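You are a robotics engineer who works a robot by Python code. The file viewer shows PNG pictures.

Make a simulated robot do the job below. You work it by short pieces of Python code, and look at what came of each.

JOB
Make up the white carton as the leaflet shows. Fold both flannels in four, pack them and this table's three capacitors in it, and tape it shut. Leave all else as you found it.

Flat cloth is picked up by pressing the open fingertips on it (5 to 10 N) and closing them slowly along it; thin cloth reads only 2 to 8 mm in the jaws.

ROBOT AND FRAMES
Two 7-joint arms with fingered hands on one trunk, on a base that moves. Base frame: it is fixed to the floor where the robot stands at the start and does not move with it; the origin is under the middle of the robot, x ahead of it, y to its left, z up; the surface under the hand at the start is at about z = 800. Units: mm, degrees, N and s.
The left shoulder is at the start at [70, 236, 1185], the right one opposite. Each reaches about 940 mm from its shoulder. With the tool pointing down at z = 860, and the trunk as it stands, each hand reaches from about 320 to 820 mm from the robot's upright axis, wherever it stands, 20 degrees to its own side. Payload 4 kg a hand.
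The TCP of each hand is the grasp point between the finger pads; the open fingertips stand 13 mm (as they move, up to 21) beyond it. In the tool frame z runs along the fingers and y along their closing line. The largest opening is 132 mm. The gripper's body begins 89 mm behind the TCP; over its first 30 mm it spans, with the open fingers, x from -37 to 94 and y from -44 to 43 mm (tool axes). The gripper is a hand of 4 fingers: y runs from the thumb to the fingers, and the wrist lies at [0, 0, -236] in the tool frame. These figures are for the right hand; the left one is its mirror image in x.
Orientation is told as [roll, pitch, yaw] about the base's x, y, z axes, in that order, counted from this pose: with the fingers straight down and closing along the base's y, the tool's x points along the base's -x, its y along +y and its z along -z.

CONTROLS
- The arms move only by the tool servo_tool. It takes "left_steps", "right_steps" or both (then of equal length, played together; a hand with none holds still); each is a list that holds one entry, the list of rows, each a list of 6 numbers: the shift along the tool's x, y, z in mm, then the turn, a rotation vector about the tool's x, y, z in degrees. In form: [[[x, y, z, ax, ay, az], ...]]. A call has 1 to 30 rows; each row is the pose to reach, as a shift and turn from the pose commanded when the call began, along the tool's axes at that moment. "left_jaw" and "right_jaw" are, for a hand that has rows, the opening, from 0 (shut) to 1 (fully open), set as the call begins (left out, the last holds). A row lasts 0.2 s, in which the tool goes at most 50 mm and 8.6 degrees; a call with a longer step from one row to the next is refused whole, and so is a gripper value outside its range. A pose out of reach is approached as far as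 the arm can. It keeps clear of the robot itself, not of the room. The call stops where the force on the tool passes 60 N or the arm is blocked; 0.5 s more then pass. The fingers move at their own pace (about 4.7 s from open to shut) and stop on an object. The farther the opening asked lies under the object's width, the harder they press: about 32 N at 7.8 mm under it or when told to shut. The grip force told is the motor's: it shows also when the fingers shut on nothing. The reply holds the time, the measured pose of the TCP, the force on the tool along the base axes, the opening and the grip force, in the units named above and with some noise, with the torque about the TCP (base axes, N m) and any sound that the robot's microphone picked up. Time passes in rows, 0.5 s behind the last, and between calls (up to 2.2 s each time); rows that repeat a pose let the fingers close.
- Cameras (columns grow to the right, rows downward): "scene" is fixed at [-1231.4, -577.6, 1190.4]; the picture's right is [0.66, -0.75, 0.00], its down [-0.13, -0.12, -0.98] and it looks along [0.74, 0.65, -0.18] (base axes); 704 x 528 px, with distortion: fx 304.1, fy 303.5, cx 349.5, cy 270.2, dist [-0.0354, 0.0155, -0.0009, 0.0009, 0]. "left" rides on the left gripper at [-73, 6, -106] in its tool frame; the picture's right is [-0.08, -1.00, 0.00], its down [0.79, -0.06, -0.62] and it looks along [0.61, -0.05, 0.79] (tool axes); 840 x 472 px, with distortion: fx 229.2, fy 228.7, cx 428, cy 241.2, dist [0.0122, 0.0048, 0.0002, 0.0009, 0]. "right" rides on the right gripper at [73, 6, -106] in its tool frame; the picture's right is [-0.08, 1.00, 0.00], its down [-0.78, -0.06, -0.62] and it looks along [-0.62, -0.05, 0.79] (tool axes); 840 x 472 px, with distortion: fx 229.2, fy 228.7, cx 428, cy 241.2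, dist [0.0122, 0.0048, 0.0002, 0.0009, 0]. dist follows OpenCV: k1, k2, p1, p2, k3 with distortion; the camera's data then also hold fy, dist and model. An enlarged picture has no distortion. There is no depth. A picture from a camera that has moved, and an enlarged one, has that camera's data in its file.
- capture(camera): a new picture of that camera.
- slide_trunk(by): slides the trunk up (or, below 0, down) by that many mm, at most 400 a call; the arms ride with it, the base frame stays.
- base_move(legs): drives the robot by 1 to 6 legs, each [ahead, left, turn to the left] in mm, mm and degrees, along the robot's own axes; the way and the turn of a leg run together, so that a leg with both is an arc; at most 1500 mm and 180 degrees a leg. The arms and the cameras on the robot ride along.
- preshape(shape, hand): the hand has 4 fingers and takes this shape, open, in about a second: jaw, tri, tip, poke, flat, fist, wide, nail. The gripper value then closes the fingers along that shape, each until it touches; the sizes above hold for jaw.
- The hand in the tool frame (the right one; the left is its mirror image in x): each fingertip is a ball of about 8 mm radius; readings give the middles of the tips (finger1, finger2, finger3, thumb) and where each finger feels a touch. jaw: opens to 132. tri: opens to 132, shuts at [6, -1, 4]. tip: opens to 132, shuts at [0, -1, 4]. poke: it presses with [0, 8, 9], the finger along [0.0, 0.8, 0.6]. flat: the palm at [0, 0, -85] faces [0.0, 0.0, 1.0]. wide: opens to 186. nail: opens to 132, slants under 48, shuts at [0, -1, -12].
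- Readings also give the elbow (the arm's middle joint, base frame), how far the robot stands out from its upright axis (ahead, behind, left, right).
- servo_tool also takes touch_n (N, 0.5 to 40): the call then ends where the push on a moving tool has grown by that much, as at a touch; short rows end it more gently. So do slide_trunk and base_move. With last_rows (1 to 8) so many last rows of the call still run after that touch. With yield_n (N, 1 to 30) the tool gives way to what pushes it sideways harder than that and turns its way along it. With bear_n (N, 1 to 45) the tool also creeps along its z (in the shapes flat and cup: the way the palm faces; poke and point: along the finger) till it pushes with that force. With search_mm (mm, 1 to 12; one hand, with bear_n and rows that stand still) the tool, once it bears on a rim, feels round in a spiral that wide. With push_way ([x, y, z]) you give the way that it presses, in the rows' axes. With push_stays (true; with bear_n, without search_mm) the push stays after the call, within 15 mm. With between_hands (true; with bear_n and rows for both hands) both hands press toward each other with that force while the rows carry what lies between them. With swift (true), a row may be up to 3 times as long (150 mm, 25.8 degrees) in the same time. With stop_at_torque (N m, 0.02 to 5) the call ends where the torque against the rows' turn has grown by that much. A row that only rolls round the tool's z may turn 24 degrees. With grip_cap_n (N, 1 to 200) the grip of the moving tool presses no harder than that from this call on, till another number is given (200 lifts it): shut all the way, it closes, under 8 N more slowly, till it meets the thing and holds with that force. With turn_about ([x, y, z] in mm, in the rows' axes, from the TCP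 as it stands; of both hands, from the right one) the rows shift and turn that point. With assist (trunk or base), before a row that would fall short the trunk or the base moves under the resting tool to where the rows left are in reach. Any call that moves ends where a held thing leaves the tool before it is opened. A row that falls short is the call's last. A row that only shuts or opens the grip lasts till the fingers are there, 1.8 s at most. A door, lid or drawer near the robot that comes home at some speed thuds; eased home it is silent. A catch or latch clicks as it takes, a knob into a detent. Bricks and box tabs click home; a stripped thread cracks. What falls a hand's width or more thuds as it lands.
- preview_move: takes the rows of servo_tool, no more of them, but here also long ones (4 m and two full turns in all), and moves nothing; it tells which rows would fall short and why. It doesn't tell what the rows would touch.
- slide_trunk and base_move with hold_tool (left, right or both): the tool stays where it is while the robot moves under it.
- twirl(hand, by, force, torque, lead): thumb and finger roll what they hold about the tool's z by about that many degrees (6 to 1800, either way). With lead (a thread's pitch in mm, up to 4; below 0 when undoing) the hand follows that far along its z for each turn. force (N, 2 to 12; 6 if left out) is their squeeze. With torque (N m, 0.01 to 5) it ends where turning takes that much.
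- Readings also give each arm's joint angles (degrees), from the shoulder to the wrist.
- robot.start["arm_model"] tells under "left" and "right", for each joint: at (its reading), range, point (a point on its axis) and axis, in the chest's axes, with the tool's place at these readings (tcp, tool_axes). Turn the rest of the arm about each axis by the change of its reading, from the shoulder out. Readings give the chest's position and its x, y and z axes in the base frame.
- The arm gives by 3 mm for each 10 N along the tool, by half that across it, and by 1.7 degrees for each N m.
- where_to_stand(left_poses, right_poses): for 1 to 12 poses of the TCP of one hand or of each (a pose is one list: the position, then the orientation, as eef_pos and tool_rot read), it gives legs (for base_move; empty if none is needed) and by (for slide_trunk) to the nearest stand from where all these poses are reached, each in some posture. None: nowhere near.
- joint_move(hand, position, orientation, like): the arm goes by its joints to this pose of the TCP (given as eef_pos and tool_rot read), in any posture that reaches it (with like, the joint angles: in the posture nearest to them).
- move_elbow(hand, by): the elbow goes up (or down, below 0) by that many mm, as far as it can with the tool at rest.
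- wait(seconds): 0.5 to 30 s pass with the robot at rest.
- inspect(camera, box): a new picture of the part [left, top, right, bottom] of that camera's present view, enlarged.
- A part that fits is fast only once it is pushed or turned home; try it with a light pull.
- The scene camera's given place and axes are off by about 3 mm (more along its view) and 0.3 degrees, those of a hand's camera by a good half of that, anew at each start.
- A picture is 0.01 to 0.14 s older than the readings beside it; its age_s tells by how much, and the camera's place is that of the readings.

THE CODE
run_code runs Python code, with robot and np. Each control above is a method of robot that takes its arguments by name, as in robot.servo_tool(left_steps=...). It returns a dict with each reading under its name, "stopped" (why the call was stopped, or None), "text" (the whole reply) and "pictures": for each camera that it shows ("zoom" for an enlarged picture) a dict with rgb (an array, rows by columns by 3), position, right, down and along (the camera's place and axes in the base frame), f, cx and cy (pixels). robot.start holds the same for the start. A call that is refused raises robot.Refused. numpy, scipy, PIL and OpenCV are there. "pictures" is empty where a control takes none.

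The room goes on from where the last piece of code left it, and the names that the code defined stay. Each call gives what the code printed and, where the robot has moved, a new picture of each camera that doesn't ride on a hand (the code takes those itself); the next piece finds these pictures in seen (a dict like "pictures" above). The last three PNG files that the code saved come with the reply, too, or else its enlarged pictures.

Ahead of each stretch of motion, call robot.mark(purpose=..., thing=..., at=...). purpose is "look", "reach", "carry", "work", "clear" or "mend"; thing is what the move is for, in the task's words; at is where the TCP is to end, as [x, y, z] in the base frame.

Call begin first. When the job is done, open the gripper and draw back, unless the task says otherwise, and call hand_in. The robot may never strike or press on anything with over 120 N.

Request:
begin()

```text
The code runs in /workdir/runs/start0.
t: 0.0
left_eef_pos: [468.1, 127.7, 998.0]
left_tool_rot: [0.5, 0.2, 0.2]
left_force: [0.0, 0.0, 0.0]
left_moment: [0.0, 0.0, 0.0]
left_width: 132.0
left_gripper_force: 0.1
left_shape: jaw
left_fingertips: [[-23.0, 74.2, 4.2], [0.2, 73.5, 5.1], [23.2, 73.7, 6.3], [-0.3, -75.8, 3.2]]
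left_joint angles: [130.1, 27.9, -117.6, 115.2, -69.0, 28.4, -96.0]
left_elbow: [323.9, 374.0, 1379.9]
right_eef_pos: [556.8, -341.1, 897.3]
right_tool_rot: [-0.1, 0.4, -0.3]
right_force: [0.0, 0.0, 0.0]
right_moment: [0.0, 0.0, 0.0]
right_width: 132.0
right_gripper_force: 0.1
right_shape: jaw
right_fingertips: [[22.7, 74.3, 4.8], [0.3, 74.5, 4.4], [-23.1, 73.7, 5.3], [0.0, -74.6, 3.7]]
right_joint angles: [116.1, 46.7, -125.7, 93.6, -73.0, 16.6, 44.1]
right_elbow: [309.0, -470.8, 1282.0]
trunk travel left (down, up): [-665.0, 275.0]
robot x, y, heading: [-0.0, -1.7, 0.1]
stands out: [610.0, 290.0, 450.0, 550.0]
chest position: [4.5, -0.8, 1185.1]
chest axes: [[1.0, 0.0, -0.0037], [0.0, 1.0, 0.0007], [0.0037, -0.0007, 1.0]]
at 0 s; pictures: scene
```

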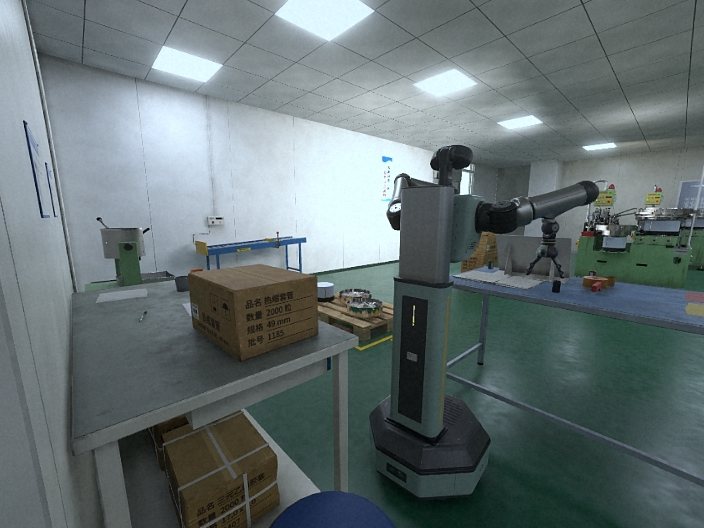

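```python
from PIL import Image
import numpy as np
print(robot.start.keys())
print(robot.start['arm_model'])
def save(p,name):
    Image.fromarray(p['rgb']).save(name)
r=robot.capture(camera='left'); print(r['text']); save(r['pictures']['left'],'l.png')
pl0=r['pictures']['left']
r=robot.capture(camera='right'); print(r['text']); save(r['pictures']['right'],'r.png')
pr0=r['pictures']['right']
r=robot.inspect(camera='scene',box=[440,200,704,360]); print(r['text']); save(r['pictures']['zoom'],'z.png')
print({k:v for k,v in r['pictures']['zoom'].items() if k!='rgb'})
print({k:v for k,v in pl0.items() if k!='rgb'})
```

```text
dict_keys(['stopped', 'text', 't', 'left_eef_pos', 'left_tool_rot', 'left_force', 'left_moment', 'left_width', 'left_gripper_force', 'left_shape', 'left_fingertips', 'left_joint angles', 'left_elbow', 'right_eef_pos', 'right_tool_rot', 'right_force', 'right_moment', 'right_width', 'right_gripper_force', 'right_shape', 'right_fingertips', 'right_joint angles', 'right_elbow', 'trunk travel left (down, up)', 'robot x, y, heading', 'stands out', 'chest position', 'chest axes', 'pictures', 'arm_model'])
{'left': {'at': [130.09, 27.94, -117.64, 115.22, -69.02, 28.43, -95.96], 'range': [[-66.0, 170.0], [-23.0, 147.0], [-147.0, 147.0], [2.0, 144.0], [-84.0, 84.0], [-115.0, 115.0], [-172.0, 172.0]], 'point': [[65.6, 163.0, 0.4], [65.6, 236.3, 0.4], [135.9, 285.2, 59.9], [319.0, 374.6, 196.1], [422.3, 123.1, 121.5], [459.7, 127.6, 52.7], [460.0, 128.0, -2.3]], 'axis': [[0.0, -1.0, 0.0007], [-0.6468, 0.0005, 0.7627], [-0.6737, -0.4689, -0.5711], [0.4072, 0.4093, -0.8165], [-0.8723, -0.0907, -0.4805], [-0.107, 0.9942, 0.0065], [-0.0043, -0.007, 1.0]], 'slides': [False, False, False, False, False, False, False], 'tcp': [460.7, 129.2, -183.7], 'tool_axes': [[-1.0, -0.0032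, -0.0044], [-0.0032, 1.0, 0.007], [0.0043, 0.007, -1.0]]}, 'right': {'at': [116.09, 46.67, -125.73, 93.57, -73.01, 16.59, 44.14], 'range': [[-66.0, 170.0], [-23.0, 147.0], [-147.0, 147.0], [2.0, 144.0], [-84.0, 84.0], [-115.0, 115.0], [-172.0, 172.0]], 'point': [[65.6, -161.5, 0.6], [65.6, -234.7, 0.7], [129.8, -310.5, 32.4], [304.1, -469.8, 98.2], [534.5, -323.1, 28.6], [550.1, -339.5, -46.6], [550.1, -339.6, -101.6]], 'axis': [[0.0, -1.0, 0.0007], [0.443, -0.0006, -0.8965], [0.6152, -0.7272, 0.3045], [0.0212, 0.4014, 0.9157], [0.6631, -0.6911, 0.2876], [0.7218, 0.6921, -0.001], [0.0007, -0.0022, -1.0]], 'slides': [False, False, False, False, False, False, False], 'tcp': [550.3, -340.0, -282.9], 'tool_axes': [[-1.0, 0.006, -0.0007], [0.006, 1.0, -0.0022], [0.0007, -0.0022, -1.0]]}}
taken
taken
2.61 times; it has an f, cx and cy of its own
{'position': array([-1231.4,  -577.6,  1190.4]), 'right': array([ 0.6562, -0.7546,  0.    ]), 'down': array([-0.1338, -0.1163, -0.9842]), 'along': array([ 0.7426,  0.6458, -0.1773]), 'f': 794.2, 'cx': -237.0, 'cy': 235.1, 'age_s': 0.048}
{'position': array([ 541.1,  132.9, 1104.5]), 'right': array([ 0.081 , -0.9967, -0.0076]), 'down': array([-0.7827, -0.0683,  0.6187]), 'along': array([-0.6171, -0.0442, -0.7856]), 'f': 229.2, 'cx': 428.0, 'cy': 241.2, 'fy': 228.7, 'dist': array([0.0122, 0.0048, 0.0002, 0.0009, 0.    ]), 'model': 'radial', 'age_s': 0.019}
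at 0 s; pictures: l.png, r.png, z.png
```

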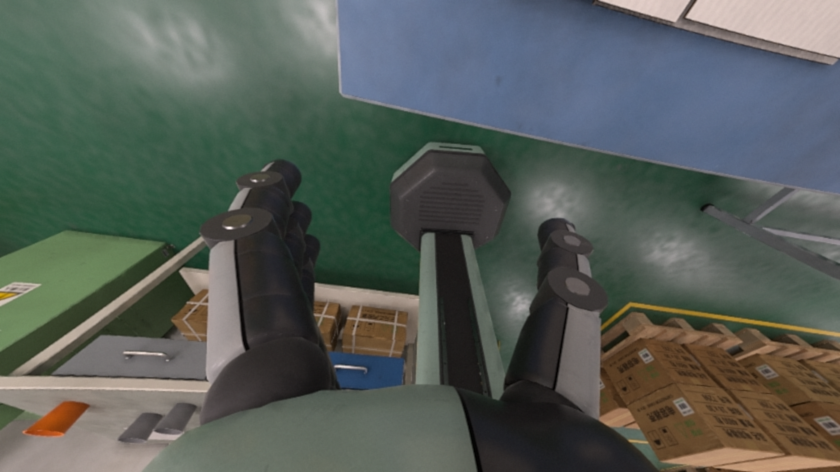

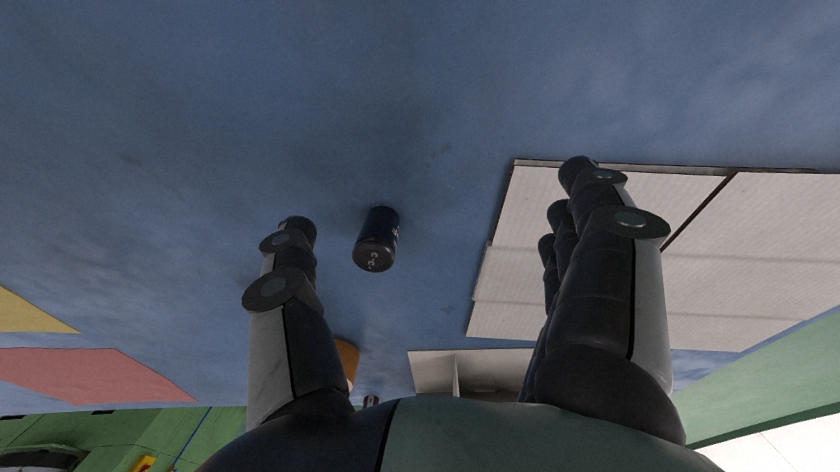

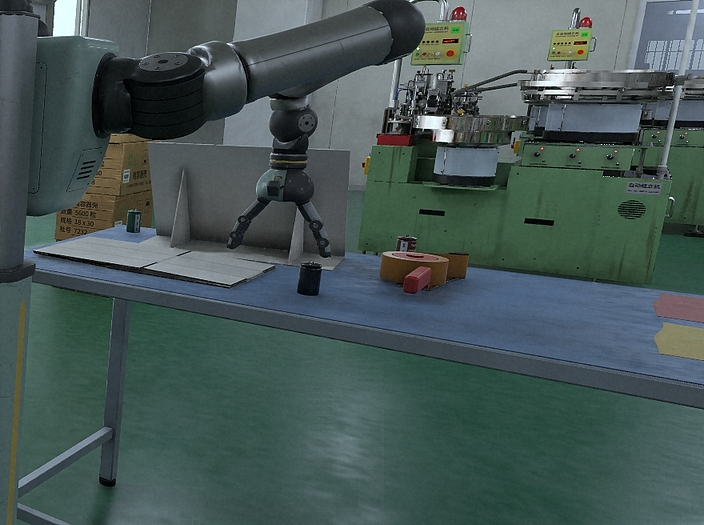

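```python
def zoom(cam,box,name):
    r=robot.inspect(camera=cam,box=box); p=r['pictures']['zoom']; save(p,name); return p
z1=zoom('scene',[445,225,585,310],'z1.png')
z2=zoom('scene',[560,250,660,320],'z2.png')
z3=zoom('scene',[624,270,704,340],'z3.png')
```

```text
at 0 s; pictures: z1.png, z2.png, z3.png
```

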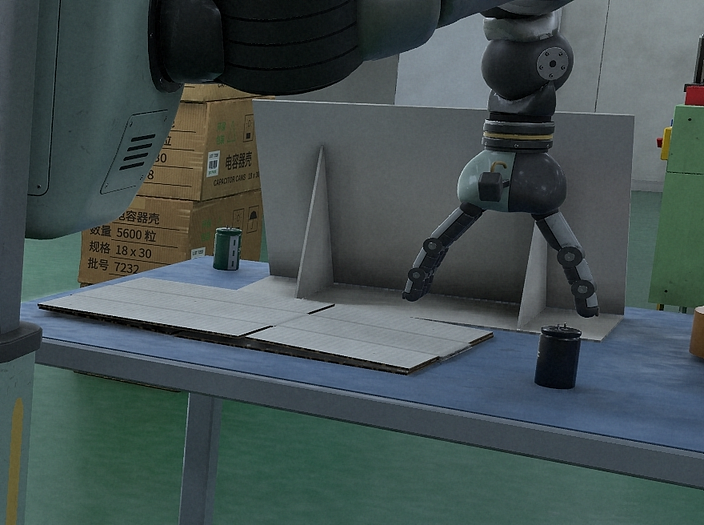

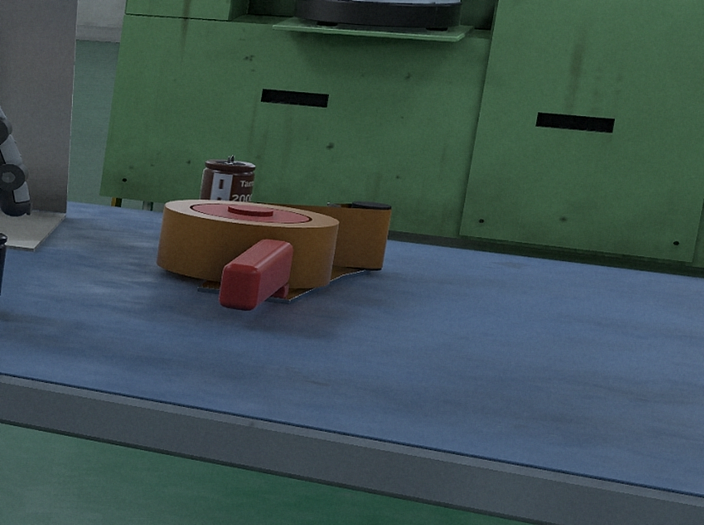

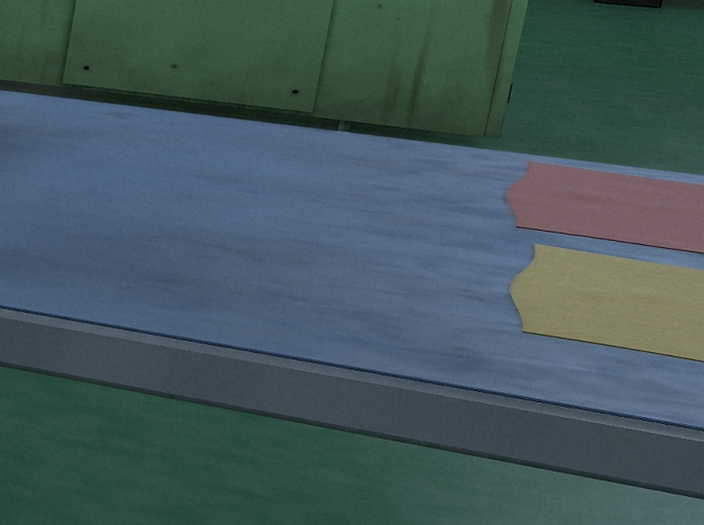

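```python
import cv2
from scipy.spatial.transform import Rotation as Rot
np.set_printoptions(precision=1,suppress=True,linewidth=150)
def ray(p,u,v):
    fx=p['f']; fy=p.get('fy',fx)
    if 'dist' in p and p['dist'] is not None:
        K=np.array([[fx,0,p['cx']],[0,fy,p['cy']],[0,0,1.]])
        x,y=cv2.undistortPoints(np.array([[[u,v]]],float),K,np.array(p['dist'],float))[0,0]
    else:
        x=(u-p['cx'])/fx; y=(v-p['cy'])/fy
    d=x*np.array(p['right'])+y*np.array(p['down'])+np.array(p['along'])
    return np.array(p['position'],float),d/np.linalg.norm(d)
def onz(p,u,v,z=800):
    o,d=ray(p,u,v); return o+d*(z-o[2])/d[2]
def proj(p,P):
    P=np.atleast_2d(np.array(P,float))-np.array(p['position'])
    c=np.stack([P@p['right'],P@p['down'],P@p['along']],1)
    fx=p['f']; fy=p.get('fy',fx)
    K=np.array([[fx,0,p['cx']],[0,fy,p['cy']],[0,0,1.]])
    dist=np.array(p['dist'],float) if 'dist' in p else np.zeros(5)
    return cv2.projectPoints(c,np.zeros(3),np.zeros(3),K,dist)[0][:,0]
def tri(*obs):
    A=np.zeros((3,3));b=np.zeros(3);rs=[]
    for p,u,v in obs:
        o,d=ray(p,u,v); M=np.eye(3)-np.outer(d,d); A+=M;b+=M@o; rs.append((o,M))
    X=np.linalg.solve(A,b)
    return X,[round(float(np.linalg.norm(M@(X-o))),1) for o,M in rs]
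print('carton corner',tri((z1,408,372),(pr0,514,159)))
print('black cap',tri((z1,560,330),(pr0,373,257)))
for n,u,v in [('c1',408,372),('c2',38,307),('c3',494,334),('c4',130,280),('green',226,269),('black',556,386),('standbase',602,340),('stand',624,314),('standL',268,276),('sb',226,291)]:
    print(n,onz(z1,u,v))
for n,u,v in [('handle',236,310),('roll',240,285),('tip',382,270)]:
    print(n,onz(z2,u,v))
for n,u,v in [('red',528,162),('red',517,227),('yel',535,244),('yel',523,331),('edge',0,307),('edge',700,428),('far',0,92),('far',700,175)]:
    print(n,onz(z3,u,v))
for u,v in [(342,95),(840,193),(337,0),(596,2),(838,62),(683,22)]:
    print('L',onz(pl0,u,v))
for u,v in [(514,159),(467,336),(740,351),(737,172),(408,351),(80,332),(117,348),(198,401),(0,285),(0,348)]:
    print('R',onz(pr0,u,v))
a=zoom('right',[380,130,840,420],'z1.png')
b=zoom('right',[0,250,420,440],'z2.png')
c=zoom('scene',[0,0,352,264],'z3.png')
```

```text
carton corner (array([ 554.1, -267.4,  805.6]), [0.3, 0.3])
black cap (array([ 606.8, -391.2,  861.1]), [1.1, 1.1])
c1 [ 580.7 -262.4  800. ]
c2 [663.4 182.8 800. ]
c3 [ 864.6 -299.   800. ]
c4 [942.3 161.8 800. ]
green [1130.    85.5  800. ]
black [ 613.4 -392.1  800. ]
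standbase [ 910.1 -401.5  800. ]
stand [1113.6 -404.1  800. ]
standL [1108.    20.7  800. ]
sb [944.   30.9 800. ]
handle [ 749.7 -541.6  800. ]
roll [ 853.1 -539.9  800. ]
tip [ 994.9 -624.7  800. ]
red [1081.7 -915.6  800. ]
red [ 832.6 -880.2  800. ]
yel [ 784.1 -881.8  800. ]
yel [ 534.2 -846.2  800. ]
edge [ 403.7 -632.9  800. ]
edge [ 377.1 -884.1  800. ]
far [1138.8 -636.9  800. ]
far [1106.  -998.3  800. ]
L [502.1 229.  800. ]
L [ 432.5 -427.9  800. ]
L [575.4 221.8 800. ]
L [591.5 -13.5 800. ]
L [ 560.3 -265.7  800. ]
L [ 583.1 -100.   800. ]
R [ 556.1 -265.8  800. ]
R [ 844.9 -301.2  800. ]
R [915.2 151.  800. ]
R [586.2 -70.  800. ]
R [ 886.8 -405.4  800. ]
R [ 773.9 -896.3  800. ]
R [ 825.4 -889.   800. ]
R [1070.6 -926.5  800. ]
R [ 666.5 -877.2  800. ]
R [  799.1 -1040.5   800. ]
at 0 s; pictures: z1.png, z2.png, z3.png
```

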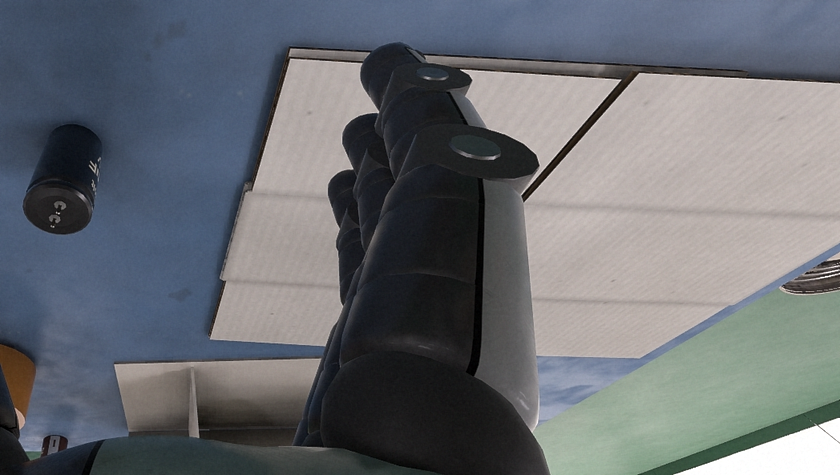

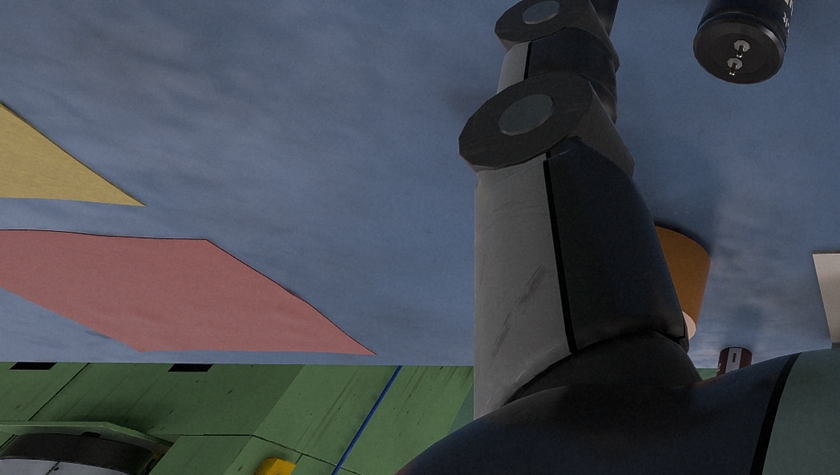

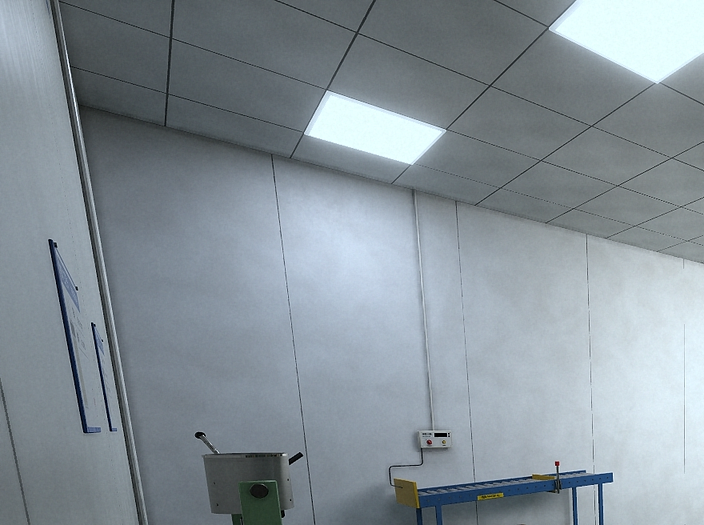

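```python
import time
ps=robot.capture(camera='scene')['pictures']['scene']
def onplane(p,u,v,P0,n):
    o,d=ray(p,u,v); n=np.array(n,float); return o+d*((np.array(P0)-o)@n)/(d@n)
foot=onz(ps,481,364,0); print('foot',foot)
th=np.radians(-6.2); ex=np.array([np.cos(th),np.sin(th),0]); ey=np.array([-np.sin(th),np.cos(th),0])
print('bar at far leg',onplane(ps,480,346,foot,ey))
for zb in [150,200,250]:
    print(zb,onz(ps,448,375,zb),onz(ps,704,480,zb),onz(ps,447,366,zb))
print('board top R',onplane(z1,634,115,[1113,-404,800],ey),'L',onplane(z1,253,100,[1108,20,800],ey))
print('board bot L',onz(z1,268,276,802), onz(z1,624,314,802))
a=zoom('scene',[352,300,704,528],'z1.png')
b=zoom('scene',[480,220,590,300],'z2.png')
c=zoom('left',[540,100,840,320],'z3.png')
```

```text
foot [1193.9  111.8    0. ]
bar at far leg [1143.7  117.3  172.9]
150 [589.8 141.4 150. ] [ 474.2 -966.3  150. ] [703.6 197.9 150. ]
200 [502.3 106.9 200. ] [ 392.3 -947.6  200. ] [610.6 160.7 200. ]
250 [414.8  72.3 250. ] [ 310.3 -928.9  250. ] [517.6 123.4 250. ]
board top R [1026.2 -394.6 1059.4] L [ 998.5   31.9 1061.5]
board bot L [1096.    17.6  802. ] [1101.6 -405.   802. ]
at 0 s; pictures: z1.png, z2.png, z3.png
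```

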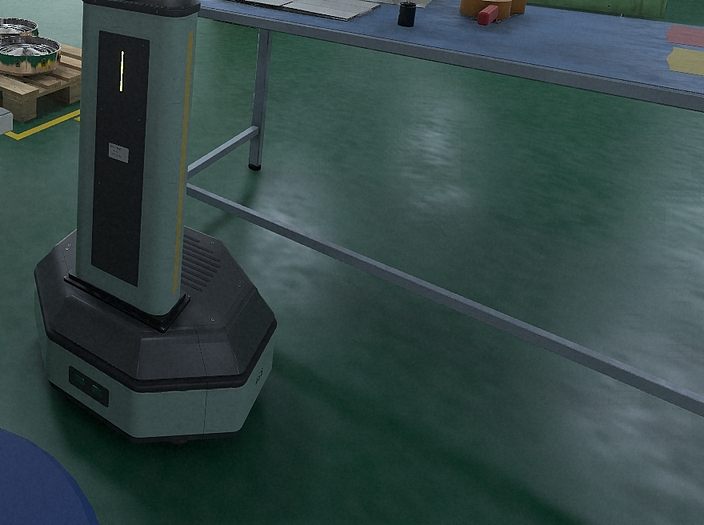

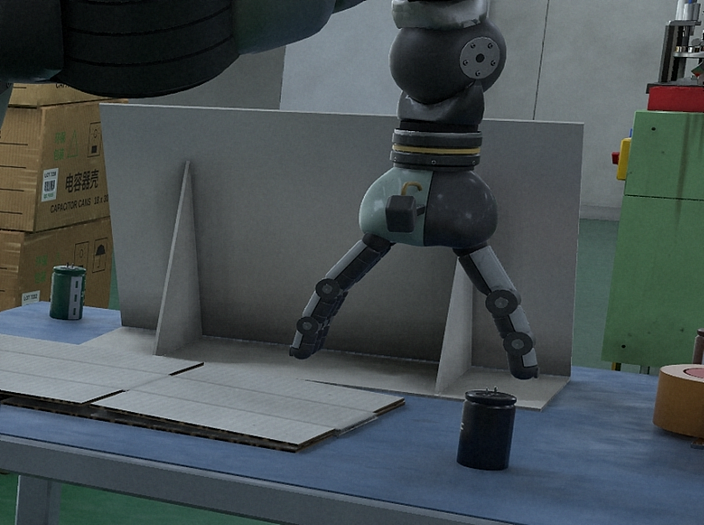

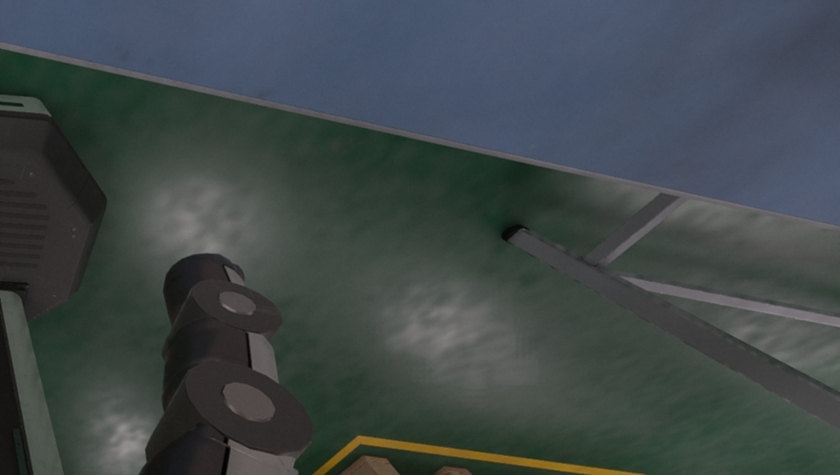

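```python
print('foot',onz(pl0,706,208,0))
for z in (150,173,200): print(z,onz(pl0,752,222,z),onz(pl0,792,189,z),onz(pl0,840,239,z))
print('bar',onz(ps,448,375,173),onz(ps,704,480,173),onz(ps,447,366,173))
print('base',onz(pl0,457,145,200))
print('yellow',onz(pl0,631,304,0),onz(pl0,840,327,0))
R0=np.array([[-1,0,0],[0,1,0],[0,0,-1.]])  # columns = tool axes
def Rrpy(rpy): return Rot.from_euler('xyz',rpy,degrees=True).as_matrix()@R0
def rpyR(R): return Rot.from_matrix(R@R0.T).as_euler('xyz',degrees=True)
st=robot.start
R=Rrpy(st['left_tool_rot']); print(np.round(R,4).tolist()); print(np.array(st['left_eef_pos'])+R@[-73,6,-106], pl0['position'])
R=Rrpy(st['right_tool_rot']); print(np.round(R,4).tolist()); print(np.array(st['right_eef_pos'])+R@[73,6,-106], pr0['position'])
for pose in ([1200,-150,1200,0,0,0],[1200,-150,1200,0,-30,0],[1250,-150,1200,0,-45,0],[1300,-150,1150,0,-20,0]):
    print(pose,robot.where_to_stand(left_poses=[pose])['text'])
```

```text
foot [   26.4 -1380.4     0. ]
150 [   40.3 -1435.6   150. ] [  206.9 -1431.8   150. ] [  -22.  -1895.2   150. ]
173 [   52.4 -1397.8   173. ] [  215.  -1394.1   173. ] [   -8.4 -1846.3   173. ]
200 [   66.5 -1353.4   200. ] [  224.4 -1349.9   200. ] [    7.5 -1788.9   200. ]
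bar [549.6 125.5 173. ] [ 436.5 -957.7  173. ] [660.8 180.8 173. ]
base [300.3  10.9 200. ]
yellow [ -798.6 -1513.3     0. ] [ -886.7 -3136.2     0. ]
[[-1.0, -0.0035, -0.0035], [-0.0035, 1.0, 0.0087], [0.0035, 0.0087, -1.0]]
[ 541.5  133.  1103.8] [ 541.1  132.9 1104.5]
[[-1.0, 0.0052, -0.007], [0.0052, 1.0, -0.0017], [0.007, -0.0017, -1.0]]
[ 484.6 -334.5 1003.8] [ 483.5 -335.3 1005.2]
[1200, -150, 1200, 0, 0, 0] legs: [[1125.0, 450.0, 0.0], [0.0, 0.0, -90.0]]
by: 200.0
[1200, -150, 1200, 0, -30, 0] legs: None
by: None
[1250, -150, 1200, 0, -45, 0] legs: None
by: None
[1300, -150, 1150, 0, -20, 0] legs: [[1125.0, 450.0, 0.0], [0.0, 0.0, -90.0]]
by: 100.0
at 0 s; pictures: scene
```

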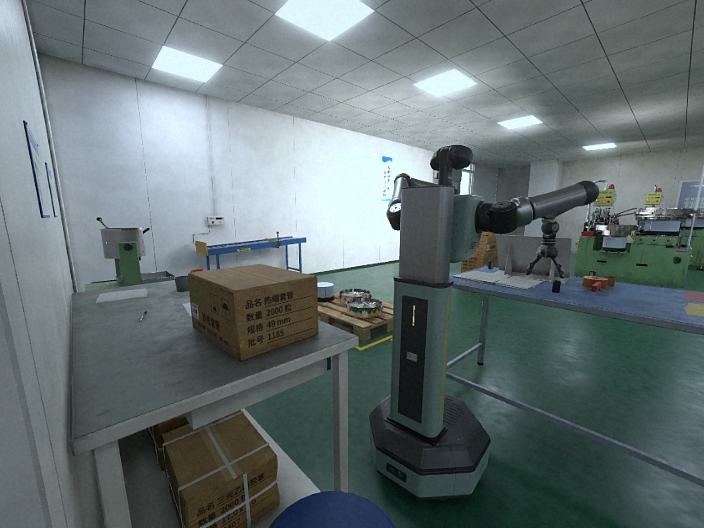

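```python
from scipy.optimize import least_squares
AM=robot.start['arm_model']
def fk(h,q,full=False):
    m=AM[h]; Rr=np.eye(3); t=np.zeros(3); pts=[]
    for i in range(7):
        a=np.array(m['axis'][i]); a=a/np.linalg.norm(a); p=np.array(m['point'][i])
        pts.append(Rr@p+t)
        Ri=Rot.from_rotvec(a*np.radians(q[i]-m['at'][i])).as_matrix()
        t=t+Rr@(p-Ri@p); Rr=Rr@Ri
    P=Rr@np.array(m['tcp'])+t; Rt=Rr@np.array(m['tool_axes']).T
    return (P,Rt,np.array(pts)) if full else (P,Rt)
S=dict(robot.start)
def upd(r):
    for k,v in r.items():
        if k not in('pictures','text'): S[k]=v
    return r
def chest(base=None,z=None):
    if base is None: return np.array(S['chest position']),np.array(S['chest axes']).T
    Rz=Rot.from_euler('z',base[2],degrees=True).as_matrix()
    return np.array([base[0],base[1],z])+Rz@[4.5,0,0],Rz
def ik(h,P,R,q0=None,base=None,z=None,w=0.02,margin=3):
    c,A=chest(base,z); Pc=A.T@(np.array(P,float)-c); Rc=A.T@R
    rg=np.array(AM[h]['range']); lo=rg[:,0]+margin; hi=rg[:,1]-margin
    q0=np.clip(np.array(S[h+'_joint angles'] if q0 is None else q0,float),lo+.01,hi-.01)
    def f(q):
        p,r=fk(h,q)
        return np.r_[p-Pc,np.degrees(Rot.from_matrix(r@Rc.T).as_rotvec())*3,w*(q-q0)]
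    s=least_squares(f,q0,bounds=(lo,hi))
    e=f(s.x); return s.x,np.linalg.norm(e[:3]),np.linalg.norm(e[3:6])/3
def Rz(a): return Rot.from_euler('z',a,degrees=True).as_matrix()
def Ry(a): return Rot.from_euler('y',a,degrees=True).as_matrix()
def Rx(a): return Rot.from_euler('x',a,degrees=True).as_matrix()
for base in [(155,-250,-6),(150,-250,-35),(150,-250,-50)]:
  for tilt in (30,45):
    for cx in (1050,1100,1150,1200):
        R=Ry(-tilt)@R0; cam=np.array([cx,-170,1330.]); P=cam-R@[-73,6,-106]
        q,e,er=ik('left',P,R,base=base,z=1385)
        print(base,tilt,cx,P,q,round(e,1),round(er,1))
```

```text
(155, -250, -6) 30 1050 [1039.8 -176.  1201.7] [ 101.1   -6.1 -144.    17.   -49.6   35.8 -128.1] 2.4 1.3
(155, -250, -6) 30 1100 [1089.8 -176.  1201.7] [  98.1   -4.7 -144.    14.3  -40.5   32.2 -125.8] 18.1 8.5
(155, -250, -6) 30 1150 [1139.8 -176.  1201.7] [  95.4   -3.3 -144.    12.4  -31.9   27.9 -123.6] 39.0 15.6
(155, -250, -6) 30 1200 [1189.8 -176.  1201.7] [  93.1   -2.1 -144.    11.3  -24.6   23.2 -122. ] 66.9 22.0
(155, -250, -6) 45 1050 [1073.3 -176.  1203.4] [ 106.4    0.8 -144.    38.5  -36.    13.3 -115.8] 0.0 0.0
(155, -250, -6) 45 1100 [1123.3 -176.  1203.4] [  94.4   -5.  -144.    12.   -32.5   20.9 -123.6] 12.7 4.8
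(155, -250, -6) 45 1150 [1173.3 -176.  1203.4] [  91.9   -3.2 -144.    11.   -23.8   16.6 -122.5] 40.1 11.8
(155, -250, -6) 45 1200 [1223.3 -176.  1203.4] [  90.1   -1.8 -144.    10.5  -17.5   12.6 -121.9] 76.1 17.3
(150, -250, -35) 30 1050 [1039.8 -176.  1201.7] [ 127.9   48.6 -144.    71.6  -56.7    5.9 -123.8] 0.0 0.0
(150, -250, -35) 30 1100 [1089.8 -176.  1201.7] [ 119.5   41.8 -144.    53.4  -53.3   15.  -129. ] 0.0 0.0
(150, -250, -35) 30 1150 [1139.8 -176.  1201.7] [ 101.8   28.6 -144.    14.6  -53.    34.  -139.2] 1.2 0.6
(150, -250, -35) 30 1200 [1189.8 -176.  1201.7] [  98.4   29.5 -144.    11.9  -42.5   32.  -135. ] 16.1 7.9
(150, -250, -35) 45 1050 [1073.3 -176.  1203.4] [ 127.1   53.2 -144.    78.8  -47.   -12.7 -122.7] 0.0 0.0
(150, -250, -35) 45 1100 [1123.3 -176.  1203.4] [ 120.2   47.1 -144.    63.4  -42.2   -4.1 -125.7] 0.0 0.0
(150, -250, -35) 45 1150 [1173.3 -176.  1203.4] [ 110.2   39.  -144.    41.7  -38.2    8.2 -128.3] 0.0 0.0
(150, -250, -35) 45 1200 [1223.3 -176.  1203.4] [  94.6   29.5 -144.    10.5  -31.7   23.1 -129.7] 9.5 3.7
(150, -250, -50) 30 1050 [1039.8 -176.  1201.7] [ 140.4   80.3 -133.    78.3  -76.9  -15.1 -137.3] 0.0 0.0
(150, -250, -50) 30 1100 [1089.8 -176.  1201.7] [ 137.8   70.1 -144.    64.3  -66.    -2.5 -140.1] 0.0 0.0
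(150, -250, -50) 30 1150 [1139.8 -176.  1201.7] [ 124.2   60.1 -144.    44.1  -58.9   11.8 -143.5] 0.0 0.0
(150, -250, -50) 30 1200 [1189.8 -176.  1201.7] [ 102.9   47.7 -144.    11.2  -51.7   32.8 -145.9] 4.9 2.7
(150, -250, -50) 45 1050 [1073.3 -176.  1203.4] [ 130.1   88.1 -122.4   86.3  -64.3  -31.  -141.7] 0.0 0.0
(150, -250, -50) 45 1100 [1123.3 -176.  1203.4] [ 139.7   78.  -144.    73.6  -53.7  -19.6 -141.8] 0.0 0.0
(150, -250, -50) 45 1150 [1173.3 -176.  1203.4] [ 128.    68.4 -144.    57.5  -46.    -7.1 -141.3] 0.0 0.0
(150, -250, -50) 45 1200 [1223.3 -176.  1203.4] [ 111.3   56.5 -144.    32.3  -38.9   11.1 -139. ] 0.0 0.0
at 0 s; pictures: none, as the robot has not moved
```

```python
from scipy.spatial.transform import Slerp
import pickle,os
PICS={}
def cap(cam,name=None,show=True):
    r=robot.capture(camera=cam); p=r['pictures'][cam]
    if name:
        PICS[name]=p
        if show: save(p,name+'.png')
    return p
def zoom(cam,box,name,show=True):
    r=robot.inspect(camera=cam,box=[int(round(b)) for b in box]); p=r['pictures']['zoom']; PICS[name]=p
    if show: save(p,name+'.png')
    return p
def pose(h): return np.array(S[h+'_eef_pos'],float),Rrpy(S[h+'_tool_rot'])
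def brief(r=None,hands=('left','right')):
    s='t %.1f stopped=%s base=%s chestz=%s'%(S['t'],S.get('stopped'),S['robot x, y, heading'],S['chest position'][2])
    for h in hands:
        s+='\n %s P%s rpy%s F%s M%s w%.1f g%.1f q%s'%(h[0].upper(),S[h+'_eef_pos'],S[h+'_tool_rot'],S[h+'_force'],S[h+'_moment'],S[h+'_width'],S[h+'_gripper_force'],np.round(S[h+'_joint angles']).astype(int).tolist())
    print(s)
    if r is not None:
        known=('t:','left_','right_','trunk travel','robot x','stands out','chest ')
        ex_=[l for l in r['text'].split('\n') if not l.startswith(known) or 'touch' in l.split(':')[0] or 'mean' in l.split(':')[0]]
        if ex_: print('  >>',' | '.join(ex_))
robot.mark(purpose='look',thing='leaflet',at=[1150,-176,1203])
r=upd(robot.slide_trunk(by=200)); print(r['text'])
cap('right','r1'); cap('left','l1')
```

```text
t: 3.0
left_eef_pos: [468.5, 127.8, 1197.3]
left_tool_rot: [0.5, 0.2, 0.2]
left_force: [0.3, -0.4, 0.5]
left_moment: [0.06, 0.05, 0.0]
left_width: 132.0
left_gripper_force: 0.0
left_shape: jaw
left_fingertips: [[-23.0, 74.2, 4.2], [0.2, 73.5, 5.1], [23.2, 73.7, 6.3], [-0.3, -75.8, 3.2]]
left_joint angles: [129.9, 28.0, -117.6, 115.3, -69.0, 28.3, -95.9]
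left_elbow: [325.3, 374.2, 1580.0]
right_eef_pos: [557.9, -341.4, 1096.8]
right_tool_rot: [0.0, 0.5, -0.3]
right_force: [-0.3, 0.1, 0.0]
right_moment: [-0.02, -0.04, 0.0]
right_width: 132.0
right_gripper_force: 0.1
right_shape: jaw
right_fingertips: [[22.7, 74.3, 4.8], [0.3, 74.5, 4.4], [-23.1, 73.7, 5.3], [0.0, -74.6, 3.7]]
right_joint angles: [115.9, 46.7, -125.6, 93.5, -73.0, 16.6, 44.1]
right_elbow: [308.8, -471.0, 1482.2]
trunk travel left (down, up): [-865.0, 75.0]
robot x, y, heading: [-0.0, -1.7, 0.1]
stands out: [620.0, 290.0, 450.0, 550.0]
chest position: [5.6, -0.8, 1385.7]
chest axes: [[1.0, 0.0, -0.0039], [0.0, 1.0, 0.0006], [0.0039, -0.0006, 1.0]]
at 3 s; pictures: scene, r1.png, l1.png
```

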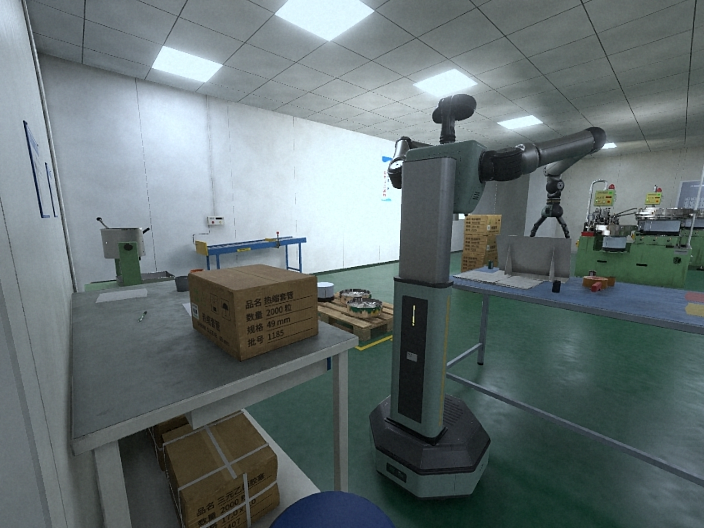

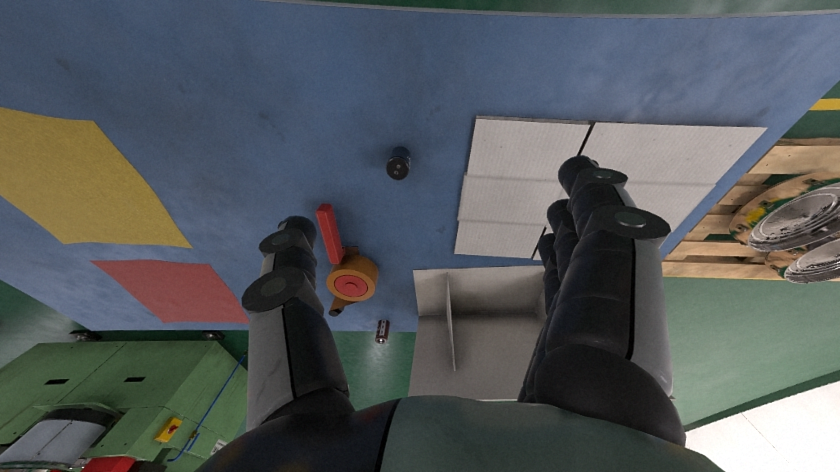

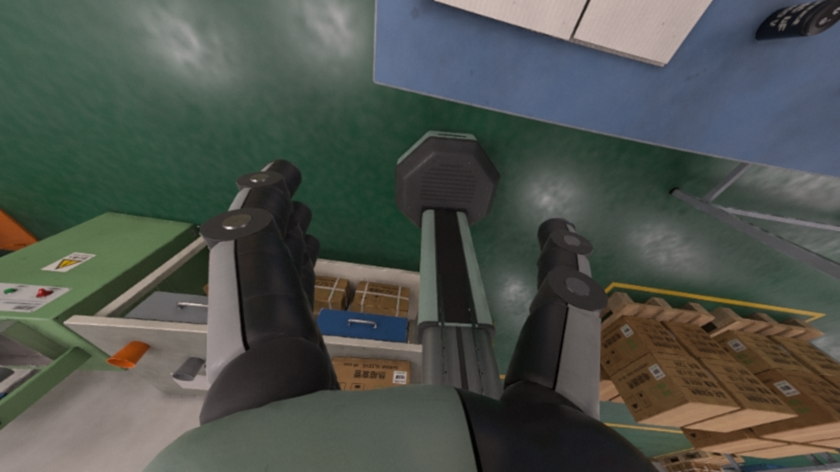

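```python
r1=PICS['r1']; l1=PICS['l1']
zd=zoom('right',[270,190,450,350],'zd')
zc=zoom('right',[440,90,790,290],'zc')
zs=zoom('right',[380,250,560,400],'zs')
for n,u,v in [('c NR',476,118),('c NL',767,127),('slot',593,122),('c FR',455,254),('fslot',534,259),('creaseR1',464,175),('creaseL1',715,185),('creaseR2',458,220)]:
    print(n,onz(r1,u,v,806))
for n,u,v in [('y',93,121),('y',191,248),('y',63,244),('r',91,261),('r',210,264),('r',162,322),('r',247,324),('edge',260,1),('edge',560,15),('edge',840,14),('far',330,329),('far',416,331),('far',100,330),('brown',384,323),('blk',400,158),('standbase',413,270),('st',418,316)]:
    print(n,onz(r1,u,v,800))
print(tri((r1,476,118),(l1,664,66),(pr0,514,163)))
print(tri((r1,593,122),(l1,571,39),(pr0,737,173)))
```

```text
c NR [ 556.6 -267.9  806. ]
c NL [613.  170.5 806. ]
slot [578.5 -87.8 806. ]
c FR [ 832.6 -303.   806. ]
fslot [ 862.7 -120.7  806. ]
creaseR1 [ 646.3 -284.9  806. ]
creaseL1 [705.2 161.1 806. ]
creaseR2 [ 740.9 -295.9  806. ]
y [ 520.2 -856.7  800. ]
y [ 771.1 -895.3  800. ]
y [  738.8 -1144.7   800. ]
r [  789.4 -1138.2   800. ]
r [ 821.4 -886.4  800. ]
r [ 1033.5 -1175.8   800. ]
r [1069.1 -939.9  800. ]
edge [ 411.1 -535.   800. ]
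edge [ 452.9 -168.8  800. ]
edge [494.  153.8 800. ]
far [1119. -699.  800.]
far [1152.8 -430.2  800. ]
far [ 1051.9 -1375.9   800. ]
brown [1100.8 -523.   800. ]
blk [ 608.9 -395.4  800. ]
standbase [ 881.8 -406.3  800. ]
st [1073.2 -415.   800. ]
(array([ 559.2, -265.6,  798.3]), [1.5, 0.4, 1.3])
(array([580.1, -88. , 811.4]), [3.7, 2.3, 2.4])
at 3 s; pictures: zd.png, zc.png, zs.png
```

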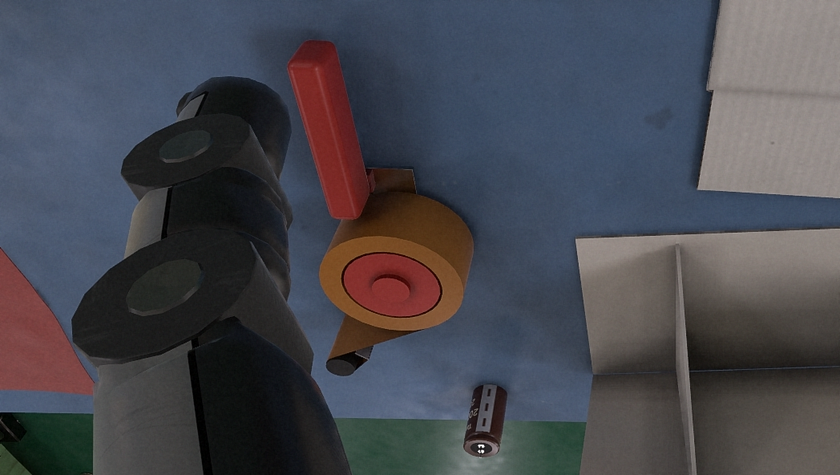

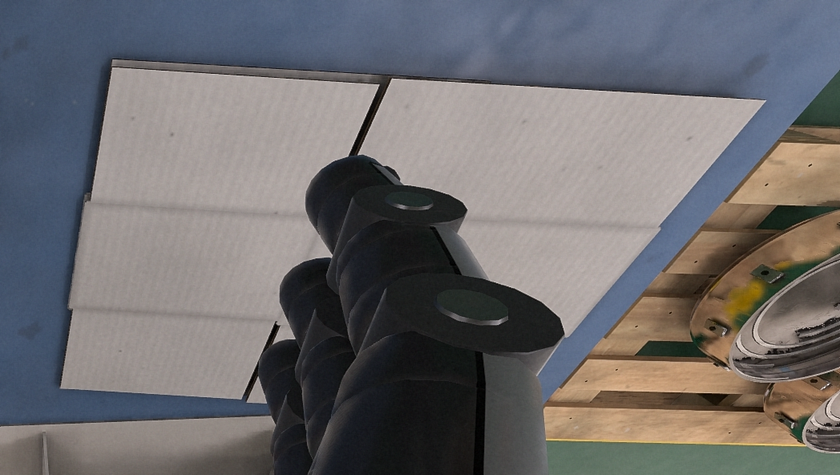

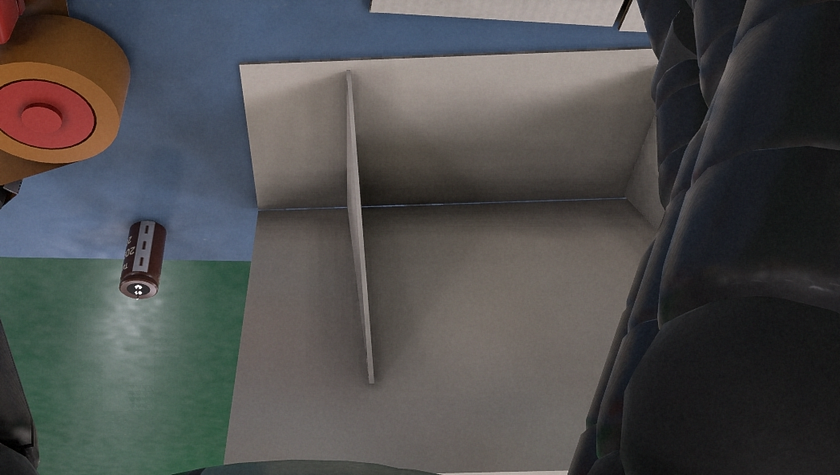

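```python
def drive_to(x,y,hd,**kw):
    x0,y0,h0=S['robot x, y, heading']
    d=Rz(-h0)@np.array([x-x0,y-y0,0]); a=np.radians(hd-h0)
    # a leg's way and turn run together (an arc): find the way in the robot's own axes
    if abs(a)>1e-4:
        V=np.array([[np.sin(a)/a,-(1-np.cos(a))/a],[(1-np.cos(a))/a,np.sin(a)/a]]); w=np.linalg.solve(V,d[:2])
    else: w=d[:2]
    r=upd(robot.base_move(legs=[[float(w[0]),float(w[1]),float(hd-h0)]],**kw)); return r
robot.mark(purpose='look',thing='leaflet',at=[1130,-130,1220])
r=drive_to(130,-200,-25); brief(r)
cap('right','r2'); cap('left','l2')
for tilt in (45,55):
  for cx in (1080,1110,1130):
    R=Ry(-tilt)@R0; cam=np.array([cx,-130,1350.]); P=cam-R@[-73,6,-106]
    q,e,er=ik('left',P,R); print(tilt,cx,P,q,round(e,1),round(er,1))
```

```text
t 5.4 stopped=None base=[132.8, -196.7, -25.0] chestz=1385.7
 L P[609.4, -283.9, 1197.7] rpy[0.6, 0.3, -24.8] F[-0.3, 0.0, 0.2] M[-0.02, -0.04, 0.0] w132.0 g0.1 q[130, 28, -118, 115, -69, 28, -96]
 R P[491.6, -746.2, 1096.2] rpy[0.1, 0.5, -25.3] F[0.2, 0.0, 0.3] M[-0.01, 0.03, 0.02] w132.0 g0.0 q[116, 47, -126, 94, -73, 16, 44]
45 1080 [1103.3 -136.  1223.4] [ 113.7   27.3 -144.    50.   -39.6    6.5 -121.1] 0.0 0.0
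45 1110 [1133.3 -136.  1223.4] [ 106.1   21.6 -144.    31.7  -38.7   15.4 -125. ] 0.0 0.0
45 1130 [1153.3 -136.  1223.4] [  97.5   15.9 -144.    12.   -37.7   23.9 -128.9] 3.2 1.4
55 1080 [1125.  -136.  1229.4] [ 112.8   29.4 -144.    54.1  -32.9   -5.8 -120.2] 0.0 0.0
55 1110 [1155.  -136.  1229.4] [ 106.6   24.6 -144.    39.   -31.1    2.  -122.3] 0.0 0.0
55 1130 [1175.  -136.  1229.4] [  98.7   18.8 -144.    20.2  -30.3   11.6 -124.8] 0.1 0.0
at 5 s; pictures: scene, r2.png, l2.png
```

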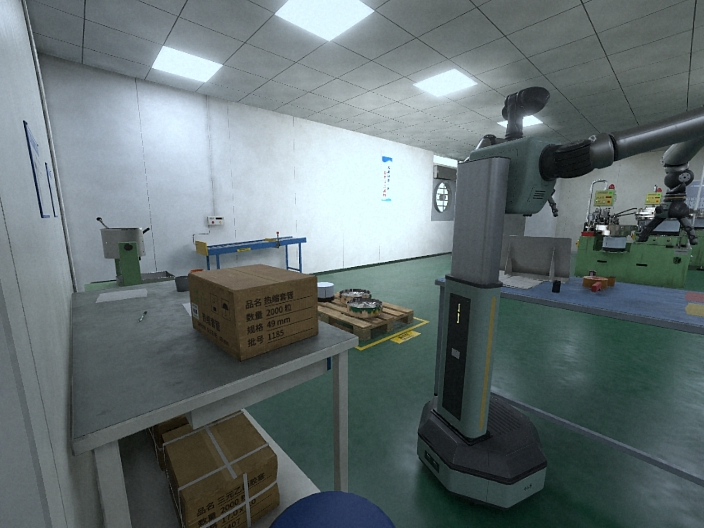

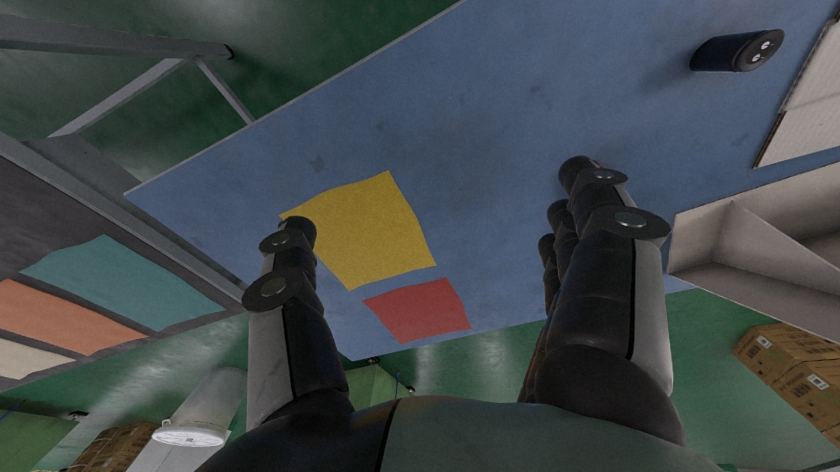

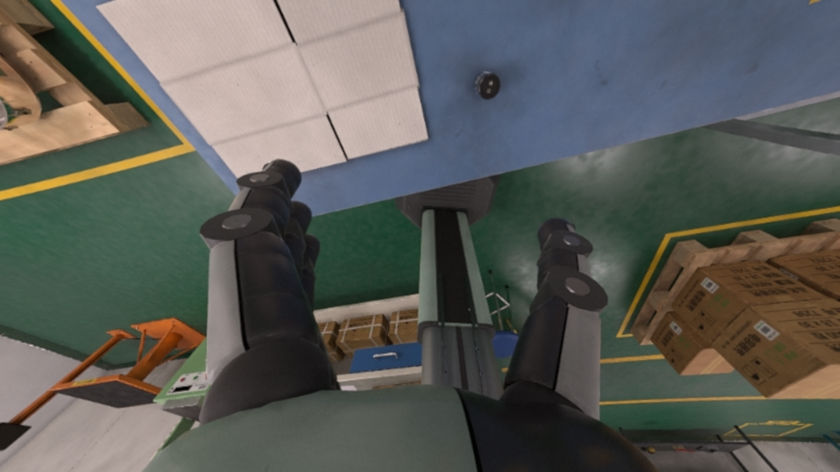

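```python
from scipy.interpolate import PchipInterpolator
from scipy.spatial.transform import RotationSpline
CMD={'left':None,'right':None}
def cur(h):
    return CMD[h] if CMD[h] is not None else pose(h)
def mkrows(P0,Rr0,poses):
    out=[]
    for P,R in poses:
        out.append([float(x) for x in np.r_[Rr0.T@(np.array(P)-P0),np.degrees(Rot.from_matrix(Rr0.T@R).as_rotvec())]])
    return out
def dense(start,wps,smooth=True,rnd=35):
    """dense path through waypoints with rounded corners; returns poses and cumulated cost (mm-like)"""
    pts=[start]+[(np.array(P,float),R) for P,R in wps]
    Ps=[pts[0][0]];Qs=[Rot.from_matrix(pts[0][1])]
    for (Pa,Ra),(Pb,Rb) in zip(pts[:-1],pts[1:]):
        ang=np.degrees(Rot.from_matrix(Ra.T@Rb).magnitude()); L=max(np.linalg.norm(Pb-Pa),ang*5.8)
        n=max(1,int(np.ceil(L/2))); sl=Slerp([0,1],Rot.from_matrix([Ra,Rb]))
        for k in range(1,n+1): Ps.append(Pa+(Pb-Pa)*k/n); Qs.append(sl(k/n))
    Ps=np.array(Ps); N=len(Ps)
    q=np.array([x.as_quat() for x in Qs])
    for i in range(1,N):
        if q[i]@q[i-1]<0: q[i]=-q[i]
    if smooth and len(wps)>1:
        P2=Ps.copy(); q2=q.copy()
        for i in range(N):
            k=min(i,N-1-i,int(rnd/2))
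            P2[i]=Ps[i-k:i+k+1].mean(0); q2[i]=q[i-k:i+k+1].mean(0)
        Ps,q=P2,q2
    Rs=Rot.from_quat(q)
    d=np.maximum(np.linalg.norm(np.diff(Ps,axis=0),axis=1),np.degrees((Rs[:-1].inv()*Rs[1:]).magnitude())*5.8)
    s=np.r_[0,np.cumsum(d+1e-6)]
    return Ps,Rs,s
def profile(n):
    w=np.ones(n)
    if n>=4: w[0]=w[-1]=0.45
    if n>=7: w[0]=w[-1]=0.35; w[1]=w[-2]=0.75
    return np.cumsum(w)/w.sum(),1/w.sum()
def plan(paths,step=42,rnd=35,n=None):
    D={h:dense(cur(h),w,rnd=rnd) for h,w in paths.items()}
    L=max(d[2][-1] for d in D.values())
    if n is None:
        n=1
        while L*profile(n)[1]>step: n+=1
    u=profile(n)[0]; out={}
    for h,(Ps,Rs,s) in D.items():
        ss=np.clip(u*s[-1],0,s[-1]); sl=Slerp(s,Rs)
        out[h]=[(np.array([np.interp(x,s,Ps[:,k]) for k in range(3)]),sl(x).as_matrix()) for x in ss]
    return out
def play(pl,jaw=None,quiet=False,**kw):
    n=len(next(iter(pl.values()))); i=0; nch=int(np.ceil(n/30)); sz=int(np.ceil(n/nch))
    while i<n:
        args=dict(kw)
        for h,ps_ in pl.items():
            P0,Rr0=cur(h); args[h+'_steps']=[mkrows(P0,Rr0,ps_[i:i+sz])]
            if jaw and h in jaw and i==0: args[h+'_jaw']=float(jaw[h])
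        r=upd(robot.servo_tool(**args))
        for h,ps_ in pl.items():
            tgt=ps_[min(i+sz,n)-1]
            special=any(k in kw for k in('bear_n','yield_n'))
            far=np.linalg.norm(pose(h)[0]-tgt[0])>12
            CMD[h]=None if (r['stopped'] or special or far) else tgt
        if r['stopped']: break
        i+=sz
    if not quiet: brief(r,hands=list(pl.keys()))
    return r
def go(left=None,right=None,step=42,rnd=35,n=None,jaw=None,hold=0,**kw):
    paths={h:w for h,w in(('left',left),('right',right)) if w is not None}
    pl=plan(paths,step,rnd,n)
    for h in pl: pl[h]=pl[h]+[pl[h][-1]]*hold
    return play(pl,jaw=jaw,**kw)
def prev(left=None,right=None,step=42,rnd=35,pl=None):
    if pl is None:
        paths={h:w for h,w in(('left',left),('right',right)) if w is not None}
        pl=plan(paths,step,rnd)
    args={}
    for h,ps_ in pl.items():
        if len(ps_)>30: ps_=[ps_[int(round(k))] for k in np.linspace(0,len(ps_)-1,30)]
        args[h+'_steps']=[mkrows(*cur(h),ps_)]
    r=robot.preview_move(**args); print(r['text']); return r
Rl=Ry(-50)@R0; Pl=np.array([1112,-140,1335.])-Rl@[-73,6,-106]
prev(left=[(Pl,Rl)])
```

```text
every row is in reach
left fingertips at the last pose, as now bent (base frame): [[1164.0, -69.0, 1226.0], [1149.0, -69.0, 1208.0], [1134.0, -69.0, 1191.0], [1148.0, -219.0, 1209.0]]
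at 5 s; pictures: scene
```

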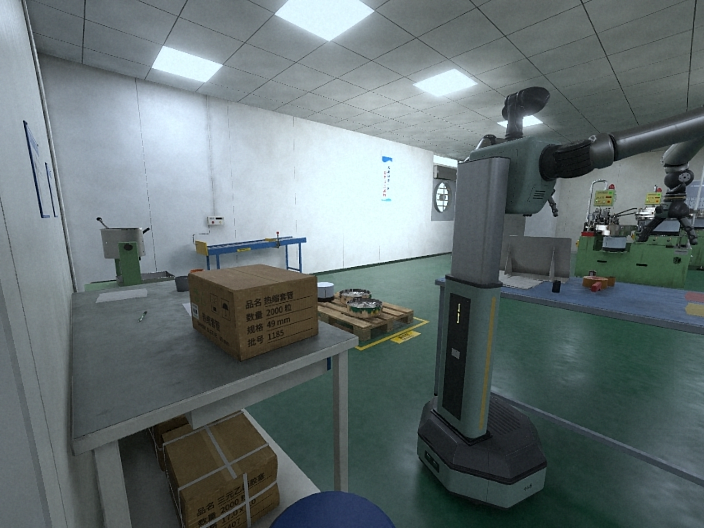

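```python
zoom('left',[80,0,520,200],'l2z',show=False)
zoom('right',[260,150,500,360],'r2z',show=False)
robot.mark(purpose='look',thing='leaflet',at=Pl.round().tolist())
r=go(left=[(Pl,Rl)])
cap('left','l3')
```

```text
t 9.8 stopped=None base=[132.7, -196.4, -25.0] chestz=1385.4
 L P[1145.3, -143.4, 1211.4] rpy[0.0, -49.9, 0.0] F[0.2, 0.0, -0.3] M[0.0, -0.03, 0.01] w132.0 g0.0 q[102, 26, -124, 33, -42, -2, -138]
  >> left joints allow a turn about the tool's z of: [50.0, -360.0]
at 10 s; pictures: scene, l3.png
```

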